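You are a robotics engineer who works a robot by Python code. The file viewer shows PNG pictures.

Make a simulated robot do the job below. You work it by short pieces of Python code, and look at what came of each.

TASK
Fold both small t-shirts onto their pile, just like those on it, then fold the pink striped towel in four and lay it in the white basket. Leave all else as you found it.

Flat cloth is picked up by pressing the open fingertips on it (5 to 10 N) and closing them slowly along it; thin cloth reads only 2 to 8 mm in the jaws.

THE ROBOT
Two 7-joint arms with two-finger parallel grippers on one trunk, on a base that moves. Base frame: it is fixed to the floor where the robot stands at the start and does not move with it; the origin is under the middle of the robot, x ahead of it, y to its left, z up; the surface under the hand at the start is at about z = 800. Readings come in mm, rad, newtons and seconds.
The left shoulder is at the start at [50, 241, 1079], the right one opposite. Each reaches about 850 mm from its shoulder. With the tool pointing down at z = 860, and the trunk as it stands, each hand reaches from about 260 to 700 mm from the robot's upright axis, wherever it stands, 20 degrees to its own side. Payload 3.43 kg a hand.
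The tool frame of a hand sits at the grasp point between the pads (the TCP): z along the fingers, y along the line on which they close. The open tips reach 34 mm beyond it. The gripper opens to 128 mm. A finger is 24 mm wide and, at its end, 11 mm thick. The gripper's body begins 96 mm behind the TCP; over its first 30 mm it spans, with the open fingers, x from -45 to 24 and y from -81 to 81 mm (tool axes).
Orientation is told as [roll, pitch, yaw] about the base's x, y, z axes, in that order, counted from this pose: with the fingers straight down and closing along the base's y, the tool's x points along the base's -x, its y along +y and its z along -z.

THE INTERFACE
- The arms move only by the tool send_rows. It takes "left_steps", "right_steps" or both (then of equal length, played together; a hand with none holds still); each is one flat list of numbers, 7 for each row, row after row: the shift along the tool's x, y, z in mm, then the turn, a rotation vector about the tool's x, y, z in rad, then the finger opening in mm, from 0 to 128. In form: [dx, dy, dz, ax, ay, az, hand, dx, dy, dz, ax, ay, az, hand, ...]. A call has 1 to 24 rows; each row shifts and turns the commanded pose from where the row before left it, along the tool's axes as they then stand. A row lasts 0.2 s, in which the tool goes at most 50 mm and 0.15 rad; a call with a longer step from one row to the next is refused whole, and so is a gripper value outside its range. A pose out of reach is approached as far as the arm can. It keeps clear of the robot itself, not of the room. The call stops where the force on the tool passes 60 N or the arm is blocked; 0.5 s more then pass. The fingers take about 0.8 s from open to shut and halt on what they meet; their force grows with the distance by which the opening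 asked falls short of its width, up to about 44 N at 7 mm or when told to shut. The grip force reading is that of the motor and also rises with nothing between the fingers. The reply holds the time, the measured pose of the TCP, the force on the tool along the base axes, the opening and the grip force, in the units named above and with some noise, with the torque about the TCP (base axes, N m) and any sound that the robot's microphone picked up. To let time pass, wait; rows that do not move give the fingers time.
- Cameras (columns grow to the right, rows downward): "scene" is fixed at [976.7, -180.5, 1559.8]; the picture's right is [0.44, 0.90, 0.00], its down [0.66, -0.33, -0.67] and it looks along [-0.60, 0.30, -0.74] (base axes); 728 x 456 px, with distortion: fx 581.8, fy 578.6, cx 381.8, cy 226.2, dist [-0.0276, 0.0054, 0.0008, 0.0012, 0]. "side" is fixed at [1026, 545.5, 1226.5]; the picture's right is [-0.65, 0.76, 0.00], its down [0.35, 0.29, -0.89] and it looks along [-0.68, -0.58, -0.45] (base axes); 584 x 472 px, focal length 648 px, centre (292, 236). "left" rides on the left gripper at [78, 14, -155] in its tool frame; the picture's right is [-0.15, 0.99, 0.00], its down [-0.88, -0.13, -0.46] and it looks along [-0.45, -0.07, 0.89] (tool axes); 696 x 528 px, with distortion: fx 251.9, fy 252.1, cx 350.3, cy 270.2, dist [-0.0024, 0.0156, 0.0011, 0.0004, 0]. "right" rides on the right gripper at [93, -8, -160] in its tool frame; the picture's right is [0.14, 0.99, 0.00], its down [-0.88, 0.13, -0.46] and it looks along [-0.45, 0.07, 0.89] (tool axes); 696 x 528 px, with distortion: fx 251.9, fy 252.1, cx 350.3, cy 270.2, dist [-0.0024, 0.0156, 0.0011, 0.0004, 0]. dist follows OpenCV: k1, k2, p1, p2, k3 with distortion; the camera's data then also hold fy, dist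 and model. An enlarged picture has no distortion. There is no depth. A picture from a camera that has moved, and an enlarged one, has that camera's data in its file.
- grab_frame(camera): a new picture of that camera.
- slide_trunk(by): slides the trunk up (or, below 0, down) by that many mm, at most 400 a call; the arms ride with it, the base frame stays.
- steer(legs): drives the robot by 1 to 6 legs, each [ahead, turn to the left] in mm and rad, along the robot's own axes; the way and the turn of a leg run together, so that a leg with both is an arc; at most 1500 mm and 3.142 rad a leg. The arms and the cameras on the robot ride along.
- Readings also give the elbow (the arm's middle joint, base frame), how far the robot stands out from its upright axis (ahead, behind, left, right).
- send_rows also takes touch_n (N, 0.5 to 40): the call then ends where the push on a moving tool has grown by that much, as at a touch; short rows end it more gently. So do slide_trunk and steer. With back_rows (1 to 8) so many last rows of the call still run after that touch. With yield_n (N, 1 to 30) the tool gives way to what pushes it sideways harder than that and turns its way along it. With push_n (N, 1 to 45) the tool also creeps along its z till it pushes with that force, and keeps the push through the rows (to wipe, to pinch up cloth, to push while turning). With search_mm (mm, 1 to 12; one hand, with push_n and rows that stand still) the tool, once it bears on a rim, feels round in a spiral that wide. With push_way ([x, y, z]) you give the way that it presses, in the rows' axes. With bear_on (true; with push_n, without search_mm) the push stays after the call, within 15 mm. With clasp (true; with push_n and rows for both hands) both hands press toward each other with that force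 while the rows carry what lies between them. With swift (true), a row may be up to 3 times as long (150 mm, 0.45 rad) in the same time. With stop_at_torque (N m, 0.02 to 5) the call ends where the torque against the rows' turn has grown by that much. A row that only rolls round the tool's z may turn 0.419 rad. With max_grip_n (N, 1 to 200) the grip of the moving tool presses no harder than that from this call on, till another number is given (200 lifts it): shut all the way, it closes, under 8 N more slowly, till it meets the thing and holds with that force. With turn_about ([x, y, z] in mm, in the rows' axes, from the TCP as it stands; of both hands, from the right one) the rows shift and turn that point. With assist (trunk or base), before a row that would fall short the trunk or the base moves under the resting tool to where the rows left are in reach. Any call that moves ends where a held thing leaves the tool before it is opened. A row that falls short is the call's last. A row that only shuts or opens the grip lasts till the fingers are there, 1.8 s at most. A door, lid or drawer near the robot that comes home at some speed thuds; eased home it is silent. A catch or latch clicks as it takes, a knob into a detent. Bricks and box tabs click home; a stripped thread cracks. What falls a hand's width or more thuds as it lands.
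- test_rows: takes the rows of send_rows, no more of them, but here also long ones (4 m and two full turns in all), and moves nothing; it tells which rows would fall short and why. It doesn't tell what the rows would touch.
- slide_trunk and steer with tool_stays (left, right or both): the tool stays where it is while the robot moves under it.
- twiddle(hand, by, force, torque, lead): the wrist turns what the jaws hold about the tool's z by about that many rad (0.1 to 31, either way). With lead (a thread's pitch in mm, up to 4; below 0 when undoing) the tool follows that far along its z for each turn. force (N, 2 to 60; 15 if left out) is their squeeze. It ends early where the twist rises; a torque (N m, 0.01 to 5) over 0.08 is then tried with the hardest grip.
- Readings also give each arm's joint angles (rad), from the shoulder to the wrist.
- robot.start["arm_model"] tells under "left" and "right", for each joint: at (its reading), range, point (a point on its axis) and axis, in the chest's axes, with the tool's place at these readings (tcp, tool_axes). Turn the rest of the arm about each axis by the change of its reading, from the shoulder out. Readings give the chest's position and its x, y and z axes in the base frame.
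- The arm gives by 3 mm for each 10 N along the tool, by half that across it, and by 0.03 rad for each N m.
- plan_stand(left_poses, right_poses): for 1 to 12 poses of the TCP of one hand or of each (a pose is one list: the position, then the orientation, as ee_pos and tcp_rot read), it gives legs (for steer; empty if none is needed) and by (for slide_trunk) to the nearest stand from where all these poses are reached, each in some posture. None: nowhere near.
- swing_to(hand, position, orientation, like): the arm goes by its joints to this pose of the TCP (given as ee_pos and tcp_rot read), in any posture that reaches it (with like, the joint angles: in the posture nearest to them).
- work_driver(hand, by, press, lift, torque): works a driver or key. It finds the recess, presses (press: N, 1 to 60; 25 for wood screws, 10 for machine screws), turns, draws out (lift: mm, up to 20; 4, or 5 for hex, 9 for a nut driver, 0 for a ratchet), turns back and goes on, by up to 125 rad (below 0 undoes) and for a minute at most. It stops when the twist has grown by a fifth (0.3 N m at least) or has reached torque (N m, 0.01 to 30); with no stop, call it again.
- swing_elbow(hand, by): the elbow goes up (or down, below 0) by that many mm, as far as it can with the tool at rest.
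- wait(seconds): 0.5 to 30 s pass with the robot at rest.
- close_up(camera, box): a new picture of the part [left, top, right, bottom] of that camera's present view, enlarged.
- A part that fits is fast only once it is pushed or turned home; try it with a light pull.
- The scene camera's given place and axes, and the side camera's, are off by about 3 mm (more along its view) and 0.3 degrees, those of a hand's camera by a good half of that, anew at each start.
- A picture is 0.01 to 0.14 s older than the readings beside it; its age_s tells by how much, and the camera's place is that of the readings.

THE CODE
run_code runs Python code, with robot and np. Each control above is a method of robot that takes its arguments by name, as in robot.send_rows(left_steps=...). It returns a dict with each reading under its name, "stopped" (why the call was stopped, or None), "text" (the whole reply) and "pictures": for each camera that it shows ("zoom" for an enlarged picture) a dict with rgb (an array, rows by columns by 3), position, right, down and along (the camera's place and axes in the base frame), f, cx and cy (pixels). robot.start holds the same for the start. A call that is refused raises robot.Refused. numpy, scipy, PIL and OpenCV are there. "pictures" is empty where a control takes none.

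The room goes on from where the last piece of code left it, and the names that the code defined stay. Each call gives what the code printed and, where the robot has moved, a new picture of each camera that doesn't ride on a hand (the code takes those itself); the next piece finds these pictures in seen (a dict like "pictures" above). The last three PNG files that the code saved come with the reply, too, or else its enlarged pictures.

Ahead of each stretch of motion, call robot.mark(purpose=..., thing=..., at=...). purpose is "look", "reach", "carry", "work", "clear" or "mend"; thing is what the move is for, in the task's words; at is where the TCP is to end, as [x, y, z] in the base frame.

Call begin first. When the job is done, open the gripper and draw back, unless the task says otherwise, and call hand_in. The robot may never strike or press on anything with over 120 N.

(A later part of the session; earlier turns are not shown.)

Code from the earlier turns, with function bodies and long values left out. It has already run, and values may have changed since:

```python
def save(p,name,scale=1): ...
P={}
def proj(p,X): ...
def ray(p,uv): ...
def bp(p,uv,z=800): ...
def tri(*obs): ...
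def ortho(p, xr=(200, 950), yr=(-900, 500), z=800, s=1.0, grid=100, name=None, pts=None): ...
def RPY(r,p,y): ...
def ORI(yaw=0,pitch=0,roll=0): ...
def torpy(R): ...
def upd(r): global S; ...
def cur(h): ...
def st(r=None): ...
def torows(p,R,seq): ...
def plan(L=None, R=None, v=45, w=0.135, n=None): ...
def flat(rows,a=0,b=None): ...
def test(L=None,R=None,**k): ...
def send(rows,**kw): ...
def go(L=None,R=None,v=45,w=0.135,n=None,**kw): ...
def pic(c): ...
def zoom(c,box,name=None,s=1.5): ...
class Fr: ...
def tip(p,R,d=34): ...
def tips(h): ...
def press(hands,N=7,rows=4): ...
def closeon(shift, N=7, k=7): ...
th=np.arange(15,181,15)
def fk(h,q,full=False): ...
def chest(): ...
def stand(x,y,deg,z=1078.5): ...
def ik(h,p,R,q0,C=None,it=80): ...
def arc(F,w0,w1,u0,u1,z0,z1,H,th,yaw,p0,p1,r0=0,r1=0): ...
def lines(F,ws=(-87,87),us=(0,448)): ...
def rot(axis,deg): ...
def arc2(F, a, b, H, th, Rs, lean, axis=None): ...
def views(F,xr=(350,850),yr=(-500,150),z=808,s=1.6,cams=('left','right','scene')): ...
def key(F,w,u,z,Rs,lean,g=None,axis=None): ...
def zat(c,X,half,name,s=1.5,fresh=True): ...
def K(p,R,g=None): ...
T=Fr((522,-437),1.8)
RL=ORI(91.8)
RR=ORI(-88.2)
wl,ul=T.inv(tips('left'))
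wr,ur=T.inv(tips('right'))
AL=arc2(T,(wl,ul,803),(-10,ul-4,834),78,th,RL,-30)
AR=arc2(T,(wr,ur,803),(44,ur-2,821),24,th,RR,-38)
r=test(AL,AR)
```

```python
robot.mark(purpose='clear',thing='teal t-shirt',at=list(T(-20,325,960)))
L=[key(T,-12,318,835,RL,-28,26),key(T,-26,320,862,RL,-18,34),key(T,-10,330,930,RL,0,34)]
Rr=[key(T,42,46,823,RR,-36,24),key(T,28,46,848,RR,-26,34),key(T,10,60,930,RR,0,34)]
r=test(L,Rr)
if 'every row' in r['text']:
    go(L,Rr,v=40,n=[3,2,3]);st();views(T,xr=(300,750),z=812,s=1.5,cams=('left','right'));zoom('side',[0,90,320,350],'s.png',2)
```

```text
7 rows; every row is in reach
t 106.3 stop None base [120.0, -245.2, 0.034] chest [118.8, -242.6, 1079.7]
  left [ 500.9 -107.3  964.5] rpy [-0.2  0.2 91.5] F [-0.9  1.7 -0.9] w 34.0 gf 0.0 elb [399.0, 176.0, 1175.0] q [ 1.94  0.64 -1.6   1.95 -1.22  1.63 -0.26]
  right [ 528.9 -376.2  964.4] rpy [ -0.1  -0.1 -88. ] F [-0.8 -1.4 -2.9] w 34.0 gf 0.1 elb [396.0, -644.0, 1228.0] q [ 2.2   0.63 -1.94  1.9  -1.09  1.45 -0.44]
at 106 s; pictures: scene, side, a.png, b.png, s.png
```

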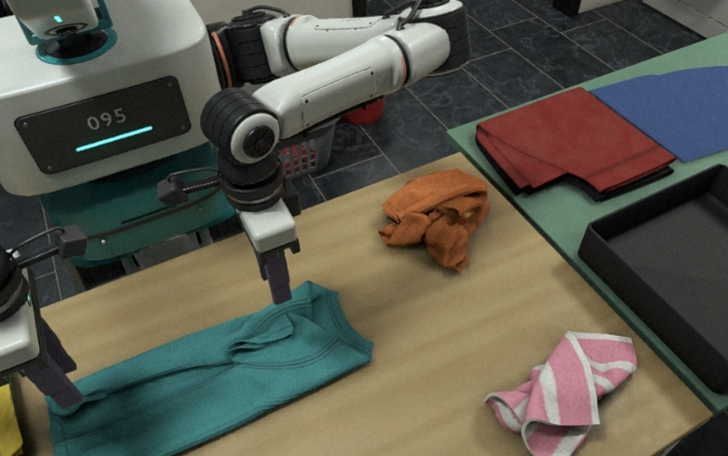

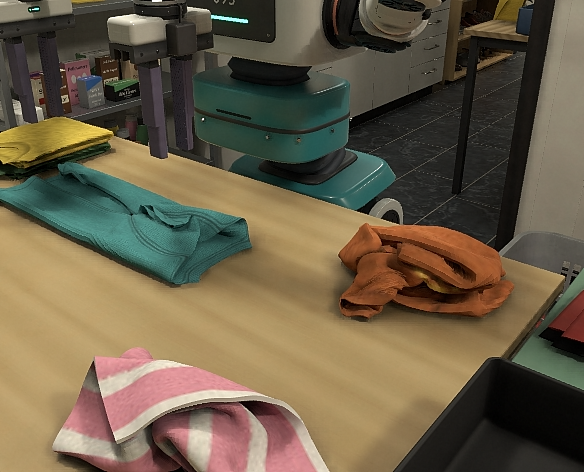

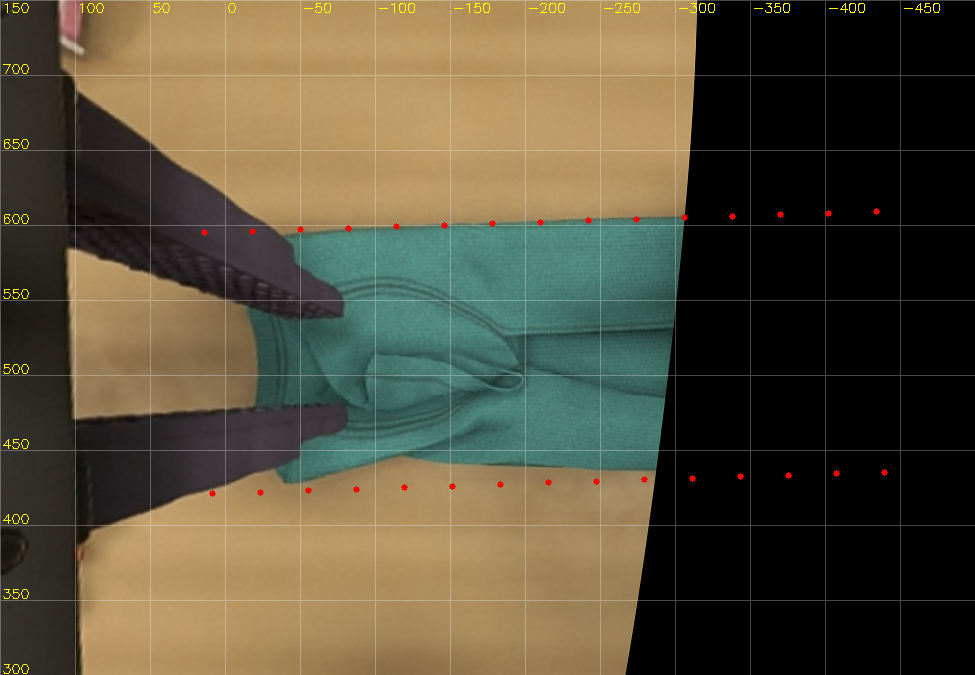

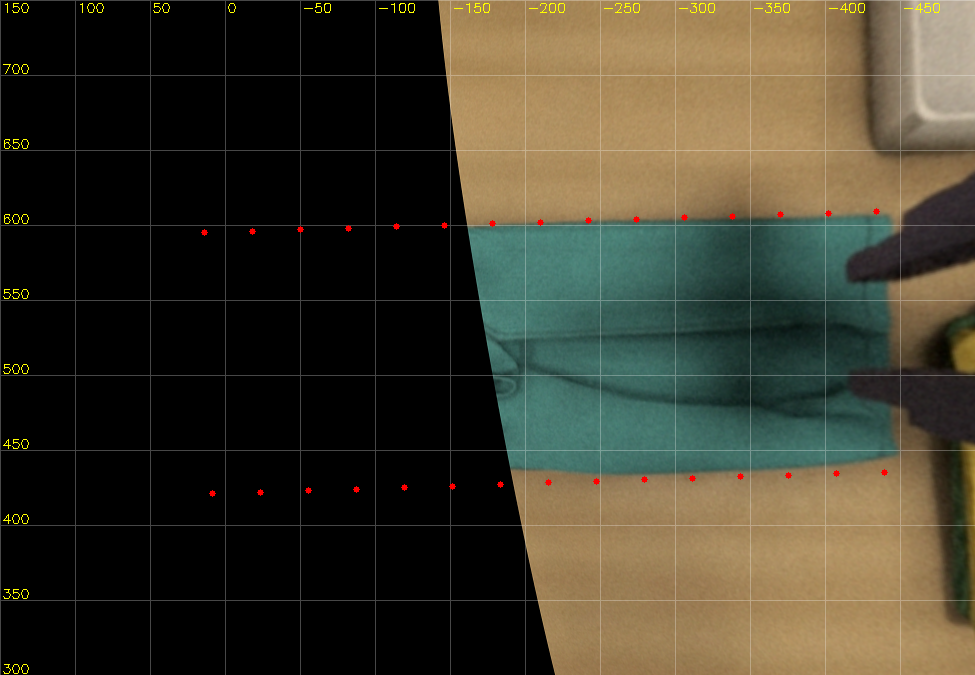

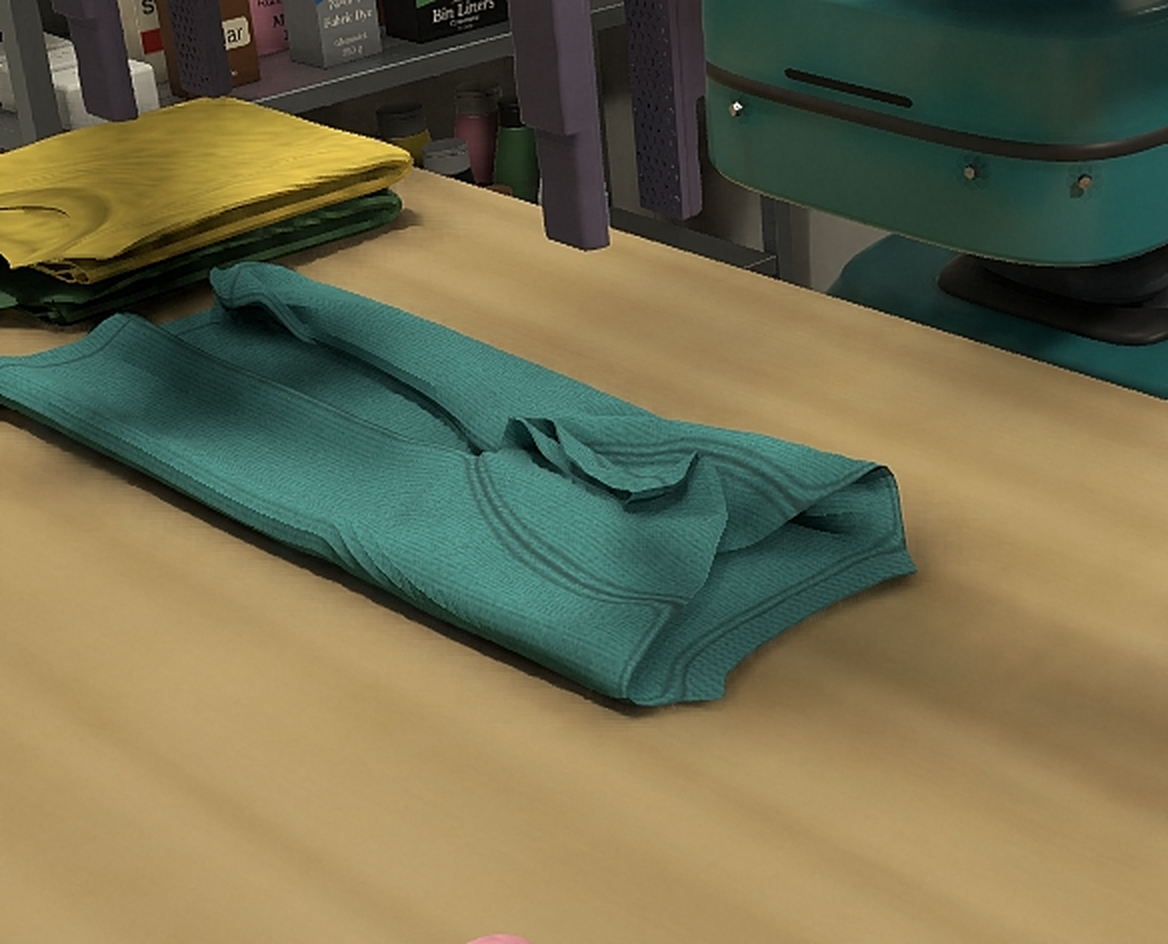

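```python
Za=zat('left',[505,-130,835],100,'a.png');Zs=zat('side',[505,-130,835],60,'c.png');Zb=zat('scene',[505,-130,835],60);Zr=zat('right',[520,-410,815],150,'b.png')
Rl=ORI(181.8);Rr0=ORI(1.8,-18)
L=[K(T(62,28,860),Rl,32),K(T(62,28,808),Rl,32)];Rr=[K(T(-55,28,860),Rr0,32),K(T(-55,28,808),Rr0,32)]
AL=arc2(T,(62,42,805),(62,375,845),120,[45,90,135,180],Rl,-35,axis=T.w);AR=arc2(T,(-55,42,805),(-55,375,845),120,[45,90,135,180],Rr0,-20,axis=T.w)
print(AL[-1][1][:,2]);r=test(L+AL,Rr+AR)
```

```text
Traceback (most recent call last):
  File "code53", line 1, in <module>
    Za=zat('left',[505,-130,835],100,'a.png');Zs=zat('side',[505,-130,835],60,'c.png');Zb=zat('scene',[505,-130,835],60);Zr=zat('right',[520,-410,815],150,'b.png')
                                                                                          ~~~^^^^^^^^^^^^^^^^^^^^^^^^^^^
TypeError: zat() missing 1 required positional argument: 'name'
at 106 s; pictures: a.png, c.png
```

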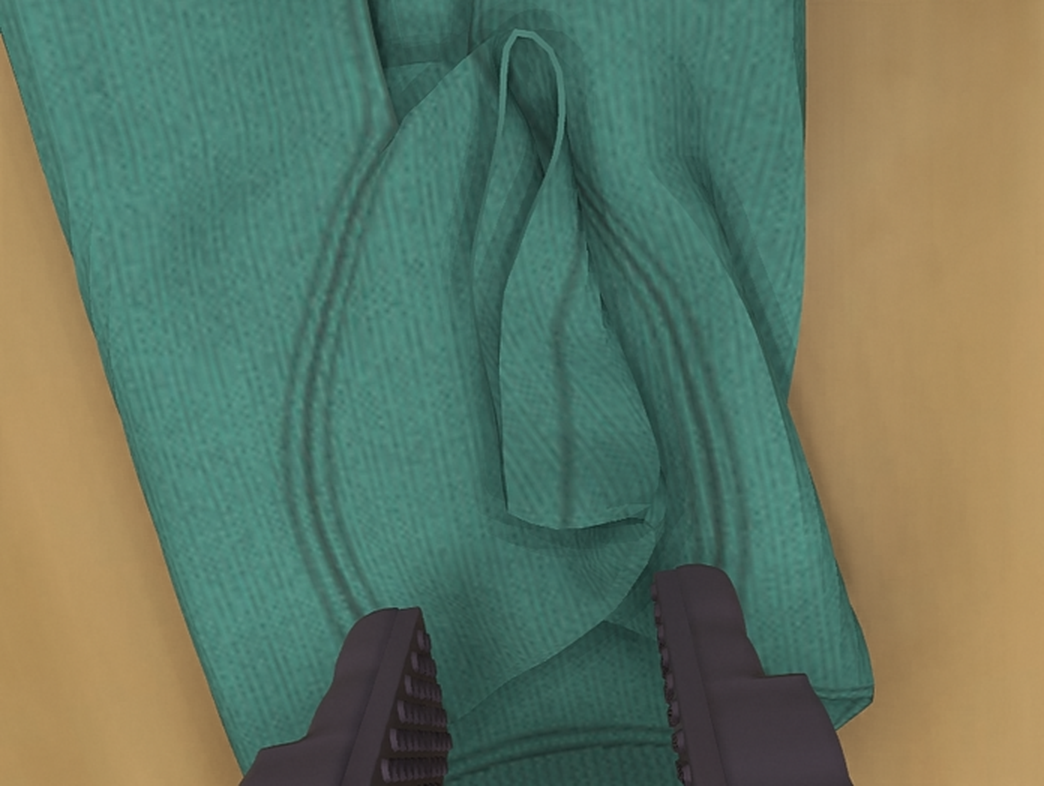

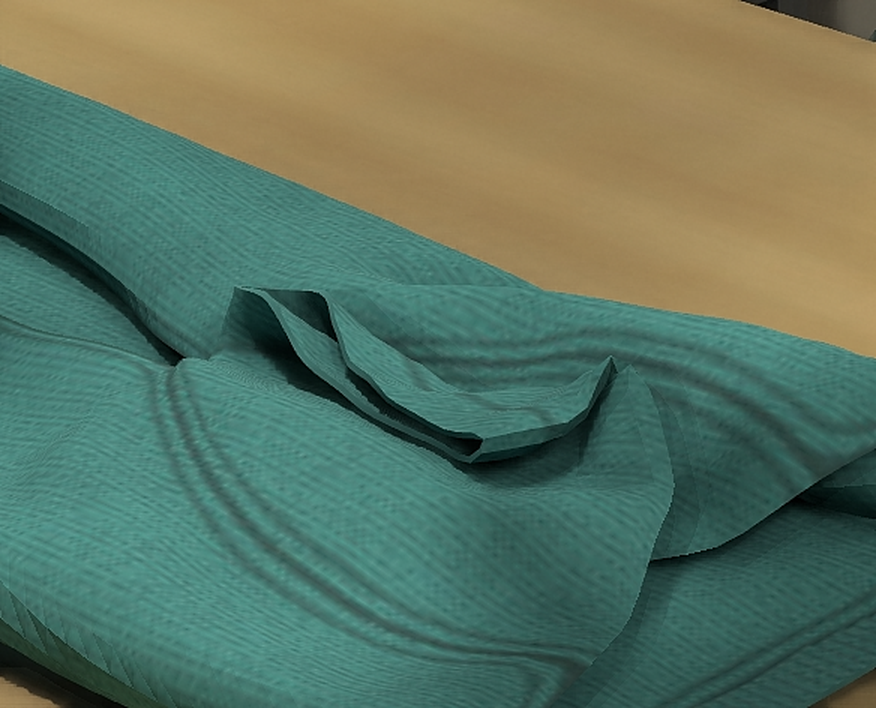

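```python
Zr=zat('right',[520,-410,815],150,'b.png')
ortho(P['right'],name='a.png',xr=(400,650),yr=(-500,-250),z=812,s=3,grid=50)
ortho(pic('scene'),name='c.png',xr=(400,650),yr=(-500,50),z=808,s=2,grid=50)
Rl=ORI(181.8);Rr0=ORI(1.8,-18)
L=[K(T(62,28,860),Rl,32),K(T(62,28,808),Rl,32)];Rr=[K(T(-55,28,860),Rr0,32),K(T(-55,28,808),Rr0,32)]
AL=arc2(T,(62,42,805),(62,375,845),120,[45,90,135,180],Rl,-35,axis=T.w);AR=arc2(T,(-55,42,805),(-55,375,845),120,[45,90,135,180],Rr0,-20,axis=T.w)
print(AL[-1][1][:,2]);r=test(L+AL,Rr+AR)
```

```text
[ 0.01801647 -0.57329341 -0.81915204]
26 rows; left hand would fall short: row 1, 2 (row 1: the arm would meet the robot's body; short by 39.0 mm and 0.192 rad; another posture of the arm reaches the last pose; with assist the robot looks for a place from which the rows are in reach)
right hand would fall short: row 1, 2, 5, 6 (row 1: joint 4 at its end (1 is at the shoulder); short by 5.0 mm and 0.052 rad; no clear posture reaches the last pose from here; it does with the tool turned by [0.489, 0.07, 0.157] rad about the base axes; with assist the robot looks for a place from which the rows are in reach)
at 106 s; pictures: scene, side, b.png, a.png, c.png
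```

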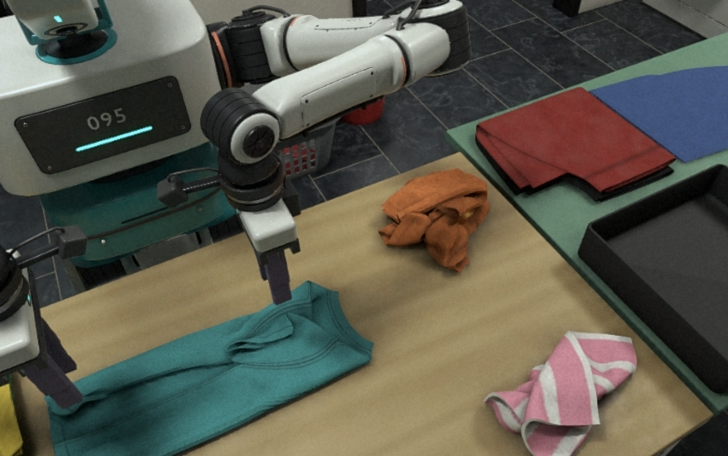

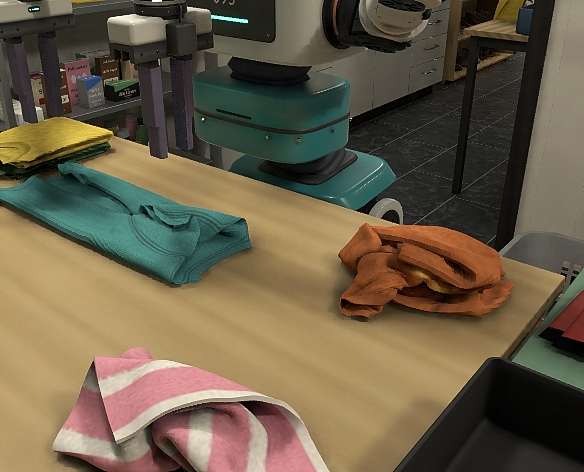

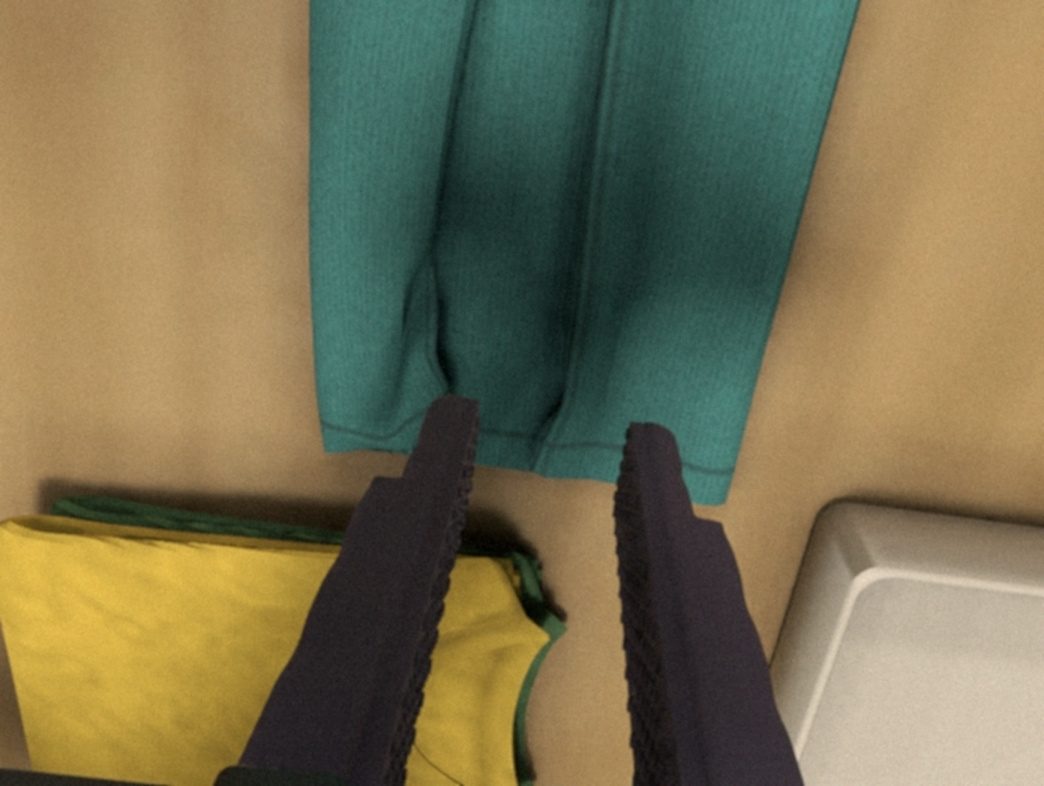

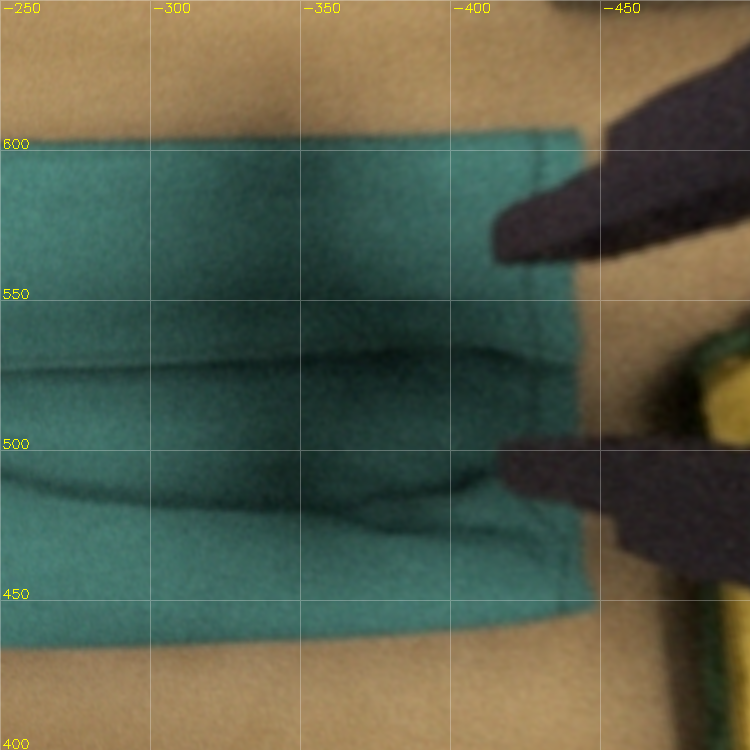

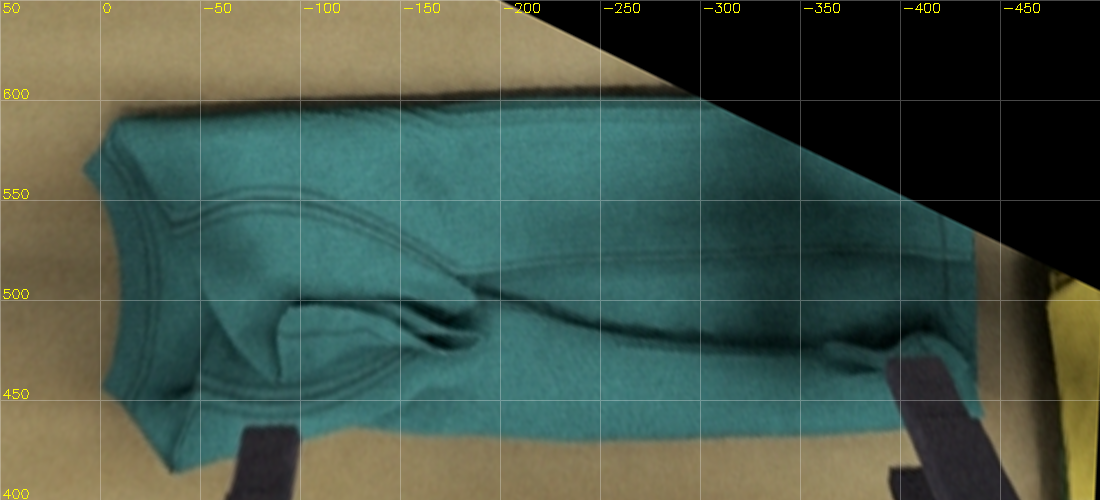

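```python
robot.mark(purpose='reach',thing='teal t-shirt',at=list(T(60,24,846)))
upd(robot.steer(legs=[[0,-0.42]]));st()
Rl=ORI(181.8);Rr0=ORI(1.8,-18)
L=[K(T(70,60,900),ORI(150),32),K(T(60,24,850),Rl,32),K(T(60,24,812),Rl,32)];Rr=[K(T(-62,0,900),ORI(-30,-12),32),K(T(-57,22,850),Rr0,32),K(T(-57,22,813),Rr0,32)]
r=test(L,Rr)
if 'every row' in r['text']:
    go(L,Rr,v=[45,45,20],w=.149);st();zoom('left',[200,130,500,350],'l.png');zoom('right',[200,130,500,350],'r.png')
```

```text
t 111.1 stop stopped in leg 1: the robot was blocked (the scanner: something stands in the base's way); the commanded pose is now the measured one base [119.6, -246.1, -0.235] chest [118.8, -242.4, 1079.7]
  left [ 523.3 -213.9  964.4] rpy [-0.3  0.1 76.1] F [-0.6  2.  -0.7] w 34.0 gf 0.0 elb [501.0, 86.0, 1175.0] q [ 1.95  0.64 -1.61  1.95 -1.23  1.63 -0.25]
  right [ 478.7 -480.7  964. ] rpy [ 1.000e-01 -2.000e-01 -1.035e+02] F [-1.7 -0.9 -2.4] w 34.0 gf 0.2 elb [279.0, -703.0, 1228.0] q [ 2.2   0.64 -1.94  1.9  -1.09  1.45 -0.43]
16 rows; every row is in reach
t 114.6 stop None base [119.6, -246.1, -0.235] chest [118.7, -242.4, 1078.9]
  left [ 580.6 -411.6  846. ] rpy [   0.     0.2 -178.2] F [-0.6  3.5  0.1] w 32.0 gf 0.0 elb [511.0, -125.0, 1139.0] q [ 1.78 -0.05 -1.89  1.18 -1.24  1.36  1.43]
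  right [ 453.7 -417.2  845. ] rpy [  0.1 -17.9   1.8] F [0.5 2.1 1.3] w 32.0 gf 0.1 elb [322.0, -697.0, 1170.0] q [ 1.94  0.57 -1.97  2.32 -1.8   1.18 -1.62]
at 115 s; pictures: scene, side, l.png, r.png
```

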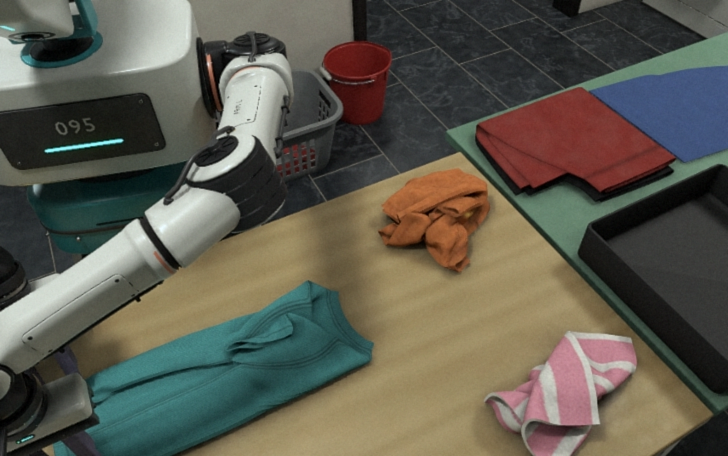

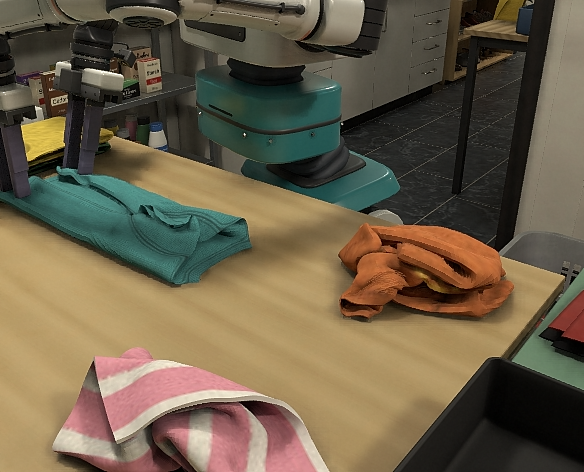

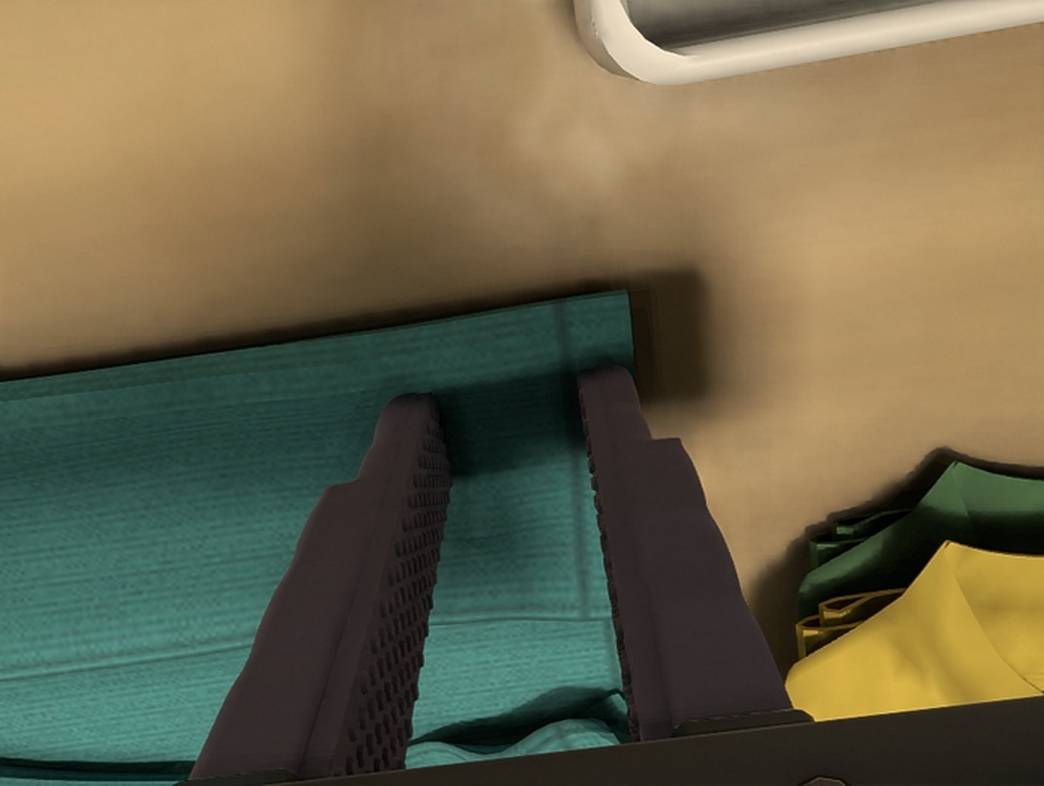

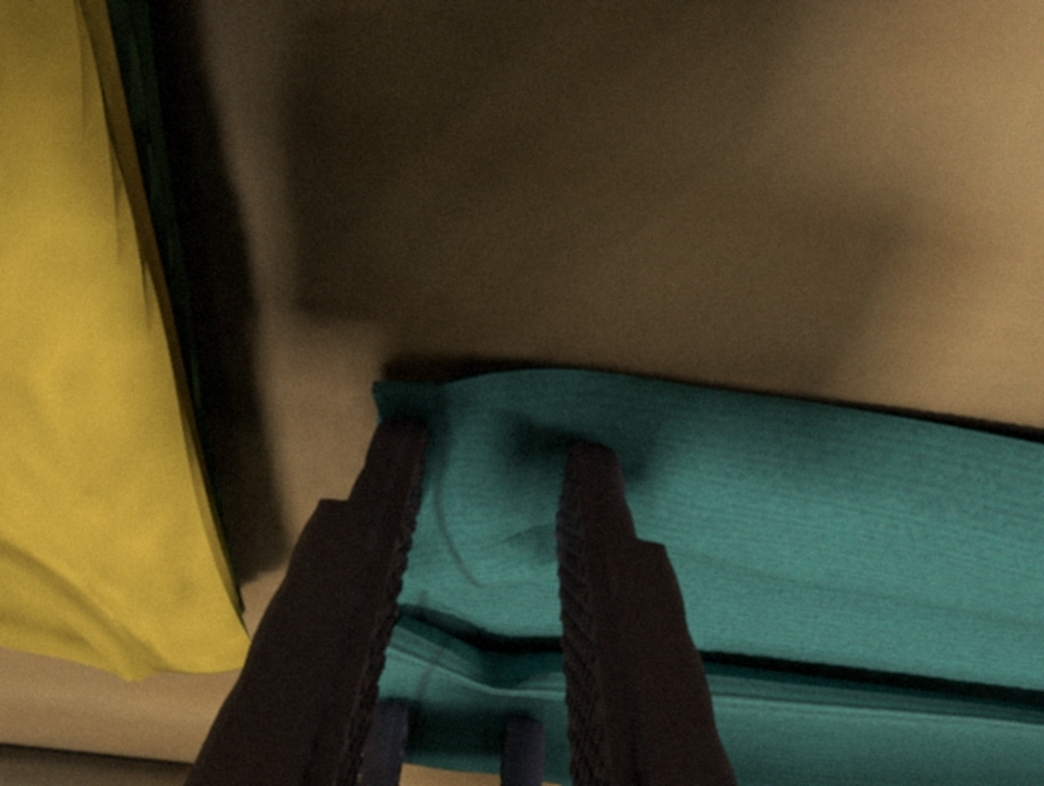

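```python
robot.mark(purpose='work',thing='teal t-shirt',at=list(T(60,38,838)))
p,R=cur('left');q,Q=cur('right')
go([(p+[0,0,-5],None,None)],[(q+[0,0,-3],None,None)])
press(['left','right'],N=9,rows=5);st()
closeon({'left':-11,'right':11},N=9,k=7);st()
zoom('left',[230,150,470,330],'l.png');zoom('right',[230,170,470,350],'r.png');print(T.inv(tips('left')),T.inv(tips('right')))
```

```text
t 116.5 stop None base [119.6, -246.1, -0.235] chest [117.8, -242.2, 1079.0]
  left [ 580.6 -411.6  838.4] rpy [   0.3    0.3 -178.3] F [-1.4  2.8  7.7] w 32.0 gf 0.0 elb [512.0, -124.0, 1134.0] q [ 1.77 -0.05 -1.9   1.18 -1.25  1.34  1.43]
  right [ 454.9 -417.   838.6] rpy [  0.2 -18.1   1.8] F [-2.4  0.9  8.6] w 32.0 gf 0.0 elb [324.0, -697.0, 1165.0] q [ 1.92  0.57 -1.98  2.32 -1.83  1.18 -1.62]
t 118.5 stop None base [119.6, -246.2, -0.237] chest [117.6, -242.4, 1078.9]
  left [ 580.5 -402.   838.1] rpy [   0.6    0.2 -178.2] F [-1.5 -1.2  9.1] w 4.3 gf 14.1 elb [515.0, -113.0, 1136.0] q [ 1.78 -0.01 -1.9   1.23 -1.26  1.33  1.44]
  right [ 455.8 -406.6  838.6] rpy [ -0.3 -18.1   1.7] F [-2.2 -1.9  8.5] w 3.3 gf 44.1 elb [334.0, -686.0, 1166.0] q [ 1.92  0.52 -1.97  2.3  -1.82  1.19 -1.58]
[59.7 32.8] [-54.6  32.3]
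at 119 s; pictures: scene, side, l.png, r.png
```

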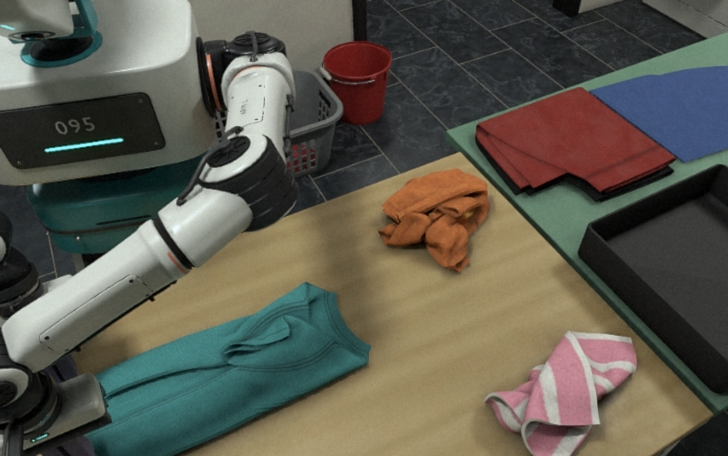

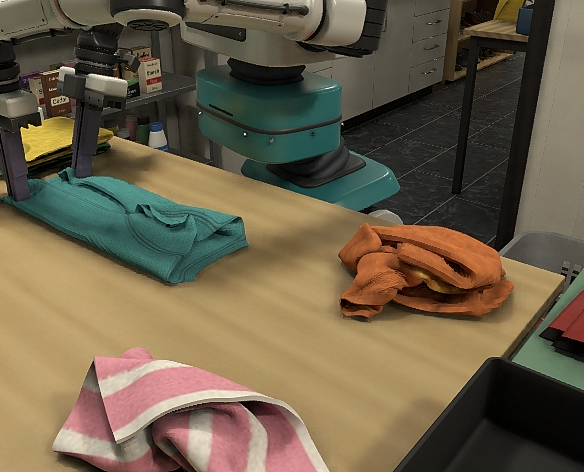

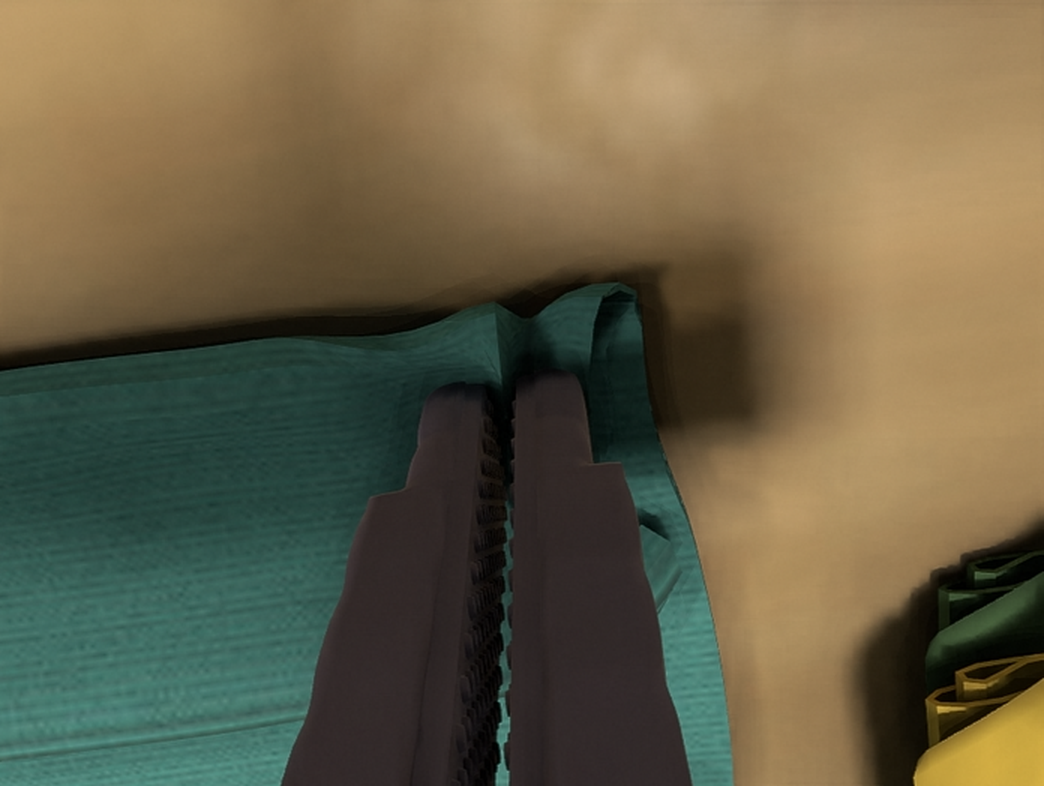

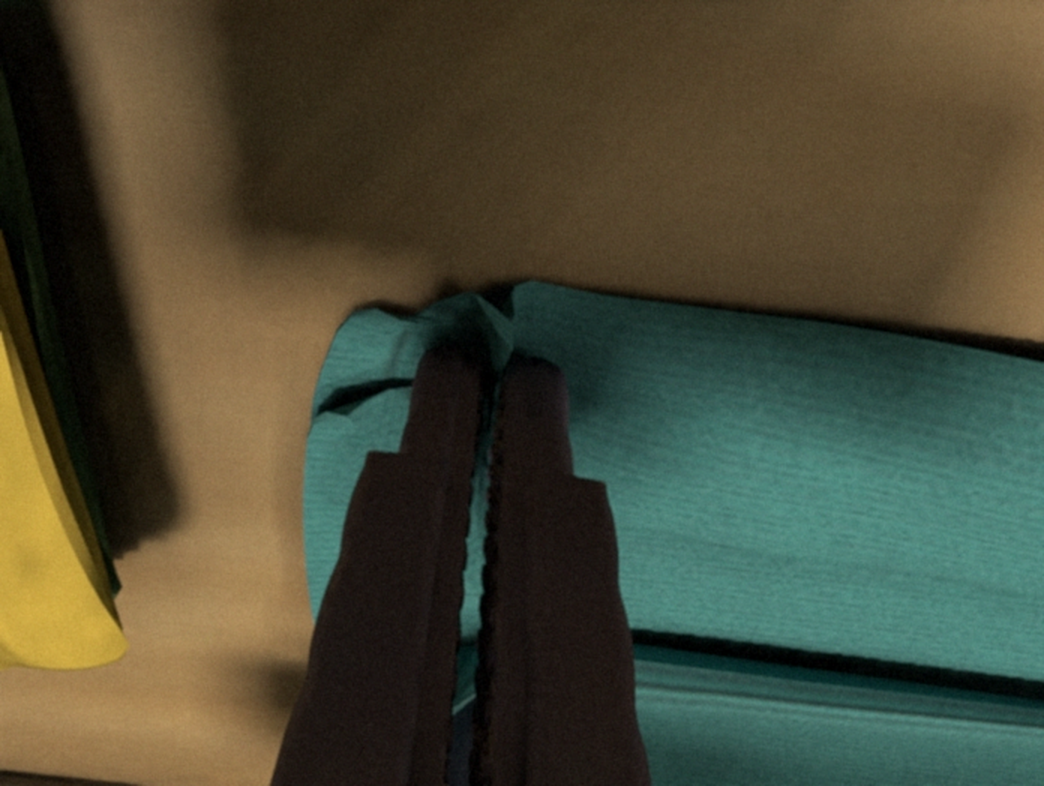

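```python
def kx(w,u,z,yaw,pitch,lean,g=None): return key(T,w,u,z,ORI(yaw,pitch),lean,g,axis=T.w)
L=[kx(62,40,835,181.8,0,0),kx(65,75,890,181.8,2,-4),kx(66,130,935,181.8,4,-8),kx(66,195,955,181.8,6,-12)]
Rr=[kx(-57,40,835,1.8,-18,0),kx(-61,75,890,1.8,-16,-2),kx(-63,130,935,1.8,-14,-3),kx(-63,195,955,1.8,-12,-4)]
r=test(L,Rr)
if 'every row' in r['text']:
    robot.mark(purpose='work',thing='teal t-shirt',at=list(L[-1][0]))
    go(L,Rr,v=32);st();zoom('side',[0,60,320,320],'s.png',2);save(pic('left'),'l.png',1.5);save(pic('right'),'r.png',1.5)
```

```text
7 rows; every row is in reach
t 121.0 stop None base [119.6, -246.1, -0.237] chest [118.8, -242.6, 1079.9]
  left [ 578.5 -232.8  984.1] rpy [  11.6    5.5 -177.2] F [-0.2  3.  -2.5] w 4.0 gf 12.7 elb [483.0, 105.0, 1199.0] q [ 2.08  0.69 -1.75  1.88 -1.23  1.38  1.44]
  right [ 445.3 -241.9  985.5] rpy [ -3.7 -12.    2.6] F [0.3 1.3 0.4] w 3.3 gf 44.3 elb [367.0, -526.0, 1251.0] q [ 2.16 -0.01 -1.59  1.81 -1.22  1.47 -1.62]
at 121 s; pictures: scene, side, s.png, l.png, r.png
```

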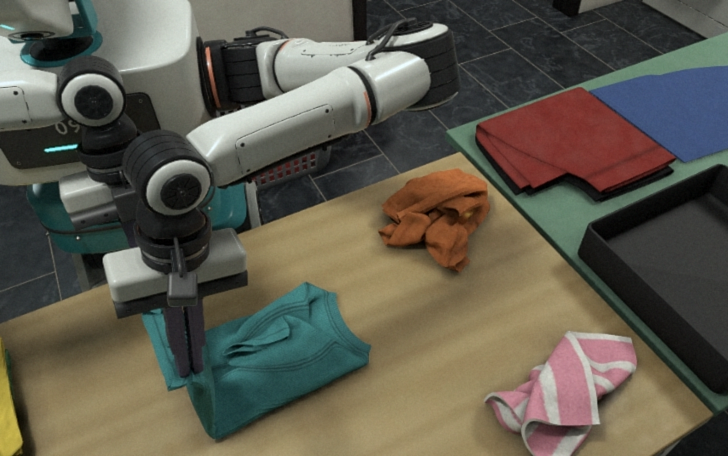

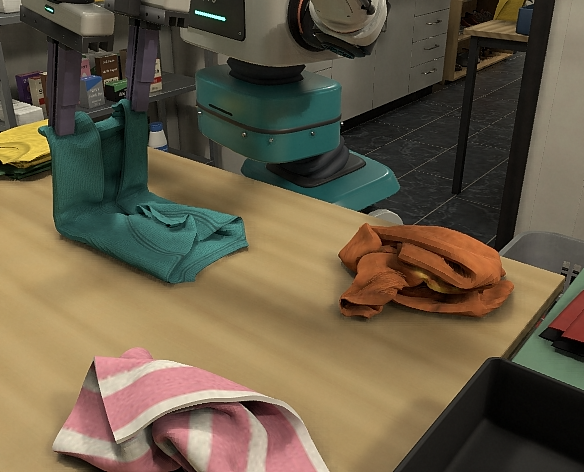

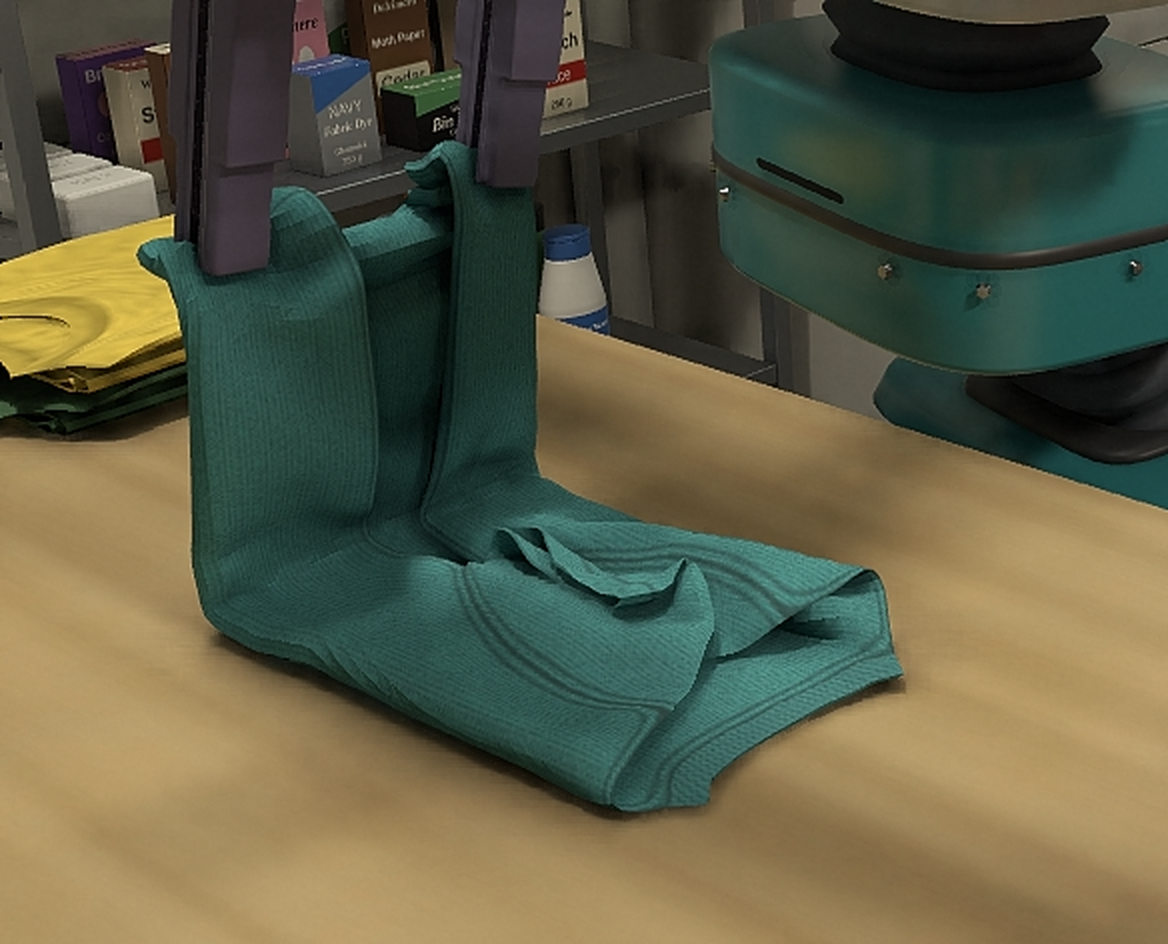

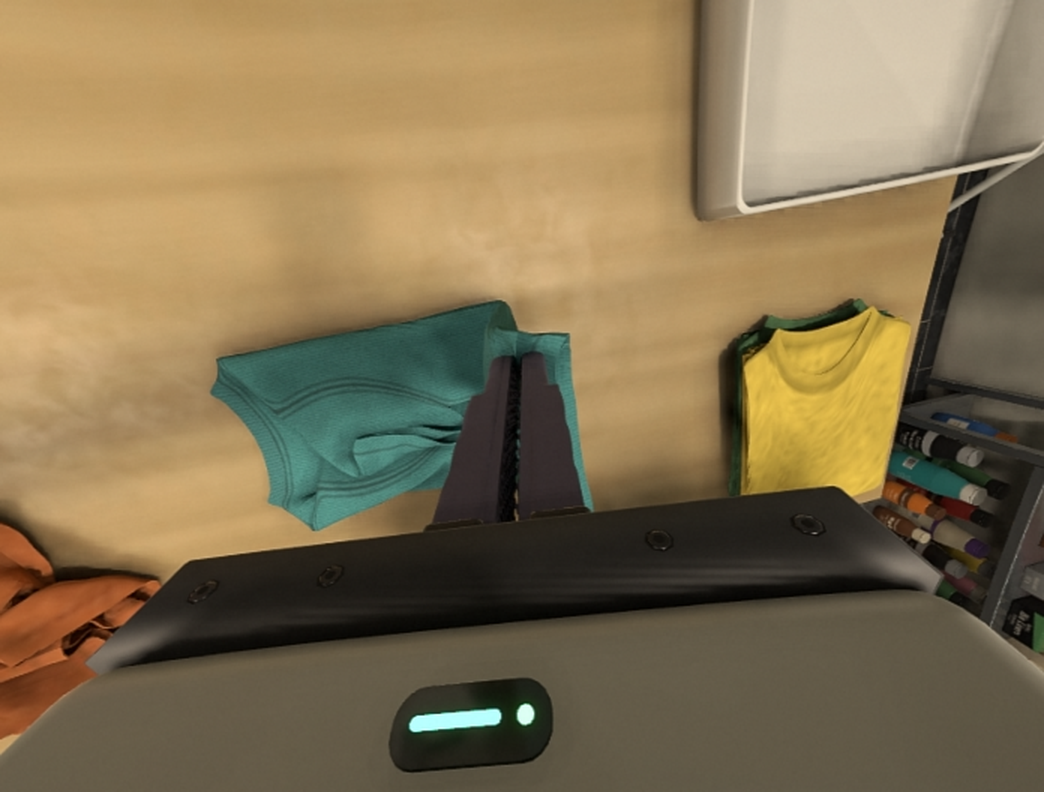

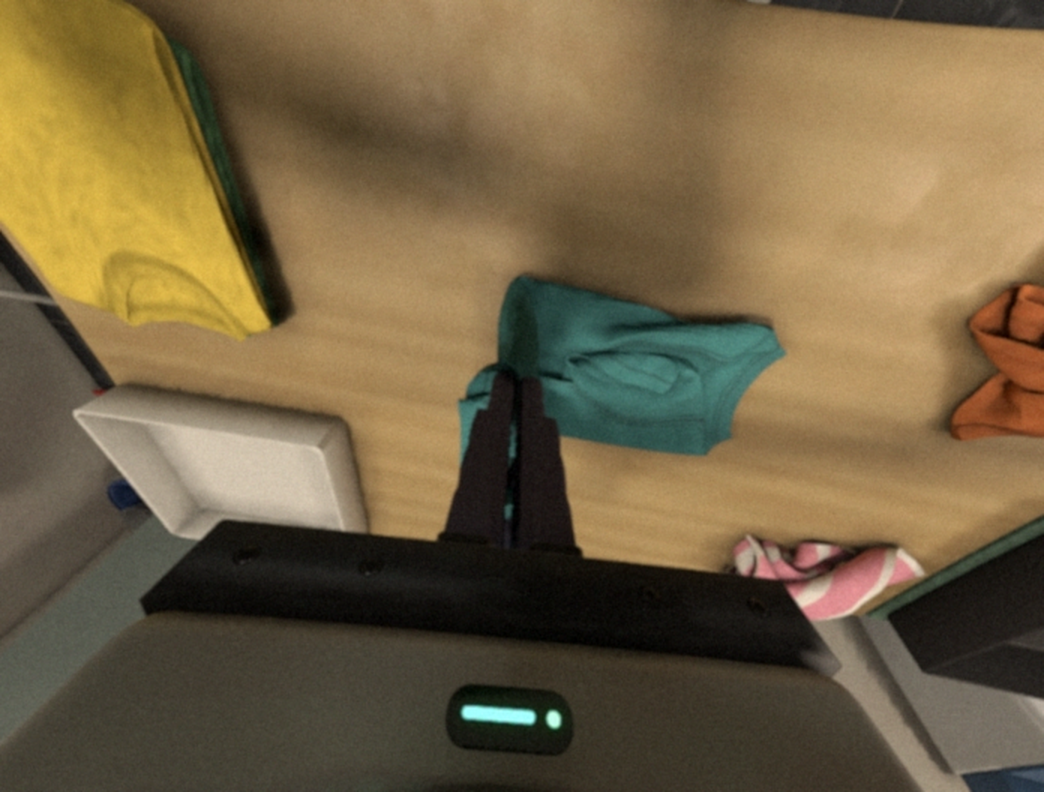

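```python
upd(robot.steer(legs=[[0,0.42]],tool_stays='both'));st()
L=[kx(65,265,945,181.8,10,-20),kx(64,325,905,181.8,14,-28),kx(63,358,870,181.8,16,-33),kx(62,370,842,181.8,17,-36)]
Rr=[kx(-63,265,945,1.8,-9,-6),kx(-62,325,905,1.8,-5,-8),kx(-61,358,872,1.8,-3,-9),kx(-60,370,846,1.8,-2,-10)]
r=test(L,Rr)
```

```text
t 125.4 stop None base [117.3, -239.9, 0.174] chest [118.9, -242.4, 1079.4]
  left [ 579.  -234.2  983.9] rpy [  11.4    5.7 -177. ] F [-0.9  3.4 -0.4] w 4.0 gf 12.7 elb [404.0, 71.0, 1200.0] q [ 1.97  0.12 -1.66  1.42 -1.18  1.37  1.15]
  right [ 445.8 -242.8  985.1] rpy [ -3.8 -11.8   2.6] F [-1.   1.1 -1.7] w 3.3 gf 43.7 elb [460.0, -520.0, 1258.0] q [ 2.22  0.37 -1.67  2.12 -1.16  1.5  -1.32]
7 rows; every row is in reach
at 125 s; pictures: scene, side
```

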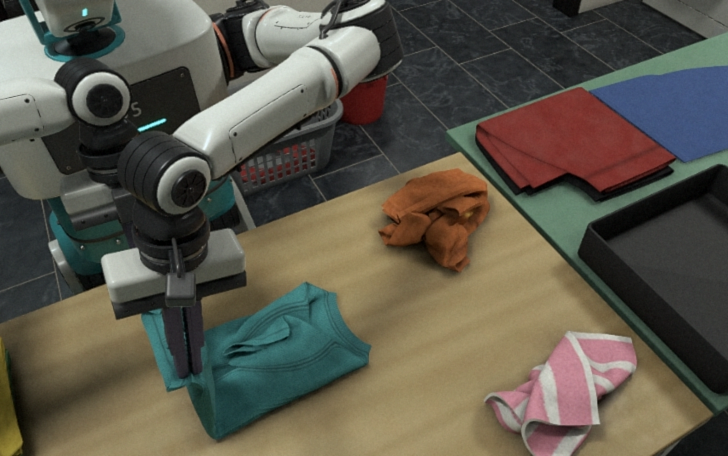

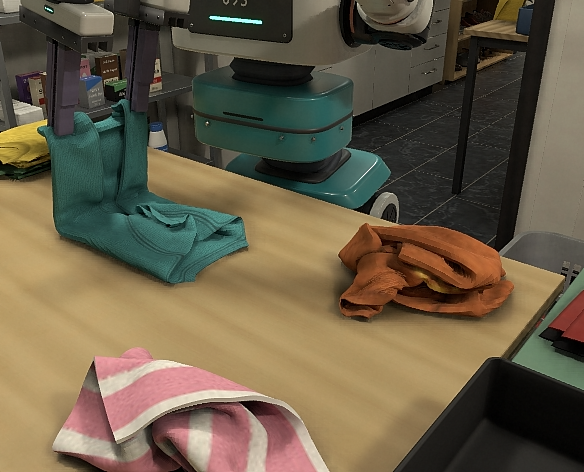

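```python
for lr,pr in((-35,0),(-30,2),(-25,0),(-20,0),(-15,-2),(-10,-2)):
    L=[kx(65,265,945,181.8,10,-24),kx(64,325,905,181.8,14,-35),kx(63,358,870,181.8,16,-42),kx(62,372,842,181.8,17,-46)]
    Rr=[kx(-63,265,945,1.8,-9,lr*.45),kx(-62,325,905,1.8,-5,lr*.75),kx(-61,358,872,1.8,pr-1,lr*.9),kx(-60,372,846,1.8,pr,lr)]
    r=test(L,Rr)
    if 'every row' in r['text']:
        print(lr);go(L,Rr,v=32);st();zoom('side',[0,90,320,350],'s.png',2);save(pic('left'),'l.png',1.5);save(pic('right'),'r.png',1.5);break
```

```text
7 rows; right hand would fall short: row 4, 5, 6, 7 (row 4: the arm would meet the robot's body; short by 29.0 mm and 0.07 rad; no clear posture reaches the last pose from here; it does with the tool turned by [0.524, 0.017, 0.0] rad about the base axes; with assist the robot looks for a place from which the rows are in reach)
7 rows; right hand would fall short: row 4, 5, 6, 7 (row 4: the arm would meet the robot's body; short by 17.0 mm and 0.035 rad; no clear posture reaches the last pose from here; it does with the tool turned by [0.524, 0.0, -0.017] rad about the base axes; with assist the robot looks for a place from which the rows are in reach)
7 rows; right hand would fall short: row 5, 6, 7 (row 5: the arm would meet the robot's body; short by 24.0 mm and 0.052 rad; no clear posture reaches the last pose from here; it does with the tool turned by [0.262, 0.0, 0.0] rad about the base axes; with assist the robot looks for a place from which the rows are in reach)
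7 rows; right hand would fall short: row 5, 6, 7 (row 5: the arm would meet the robot's body; short by 8.0 mm and 0.017 rad; no clear posture reaches the last pose from here; it does with the tool turned by [0.175, 0.175, -0.07] rad about the base axes; with assist the robot looks for a place from which the rows are in reach)
7 rows; right hand would fall short: row 7 (row 7: the arm would meet the robot's body; short by 20.0 mm and 0.017 rad; no clear posture reaches the last pose from here; it does with the tool turned by [0.175, 0.192, -0.035] rad about the base axes; with assist the robot looks for a place from which the rows are in reach)
7 rows; every row is in reach
-10
t 128.2 stop None base [117.3, -239.9, 0.174] chest [118.7, -242.6, 1079.5]
  left [561.9 -40.6 864.8] rpy [  47.1   11.7 -165.7] F [0.1 0.8 0.1] w 3.6 gf 11.5 elb [243.0, 290.0, 1057.0] q [ 1.44  1.06 -1.6   1.91 -1.17  0.74  0.58]
  right [448.8 -61.8 879.1] rpy [-9.8 -1.9  2.3] F [0.9 0.2 0.1] w 3.3 gf 43.7 elb [468.0, -317.0, 1160.0] q [ 1.86 -0.28 -1.76  1.33 -1.24  1.56 -1.44]
at 128 s; pictures: scene, side, s.png, l.png, r.png
```

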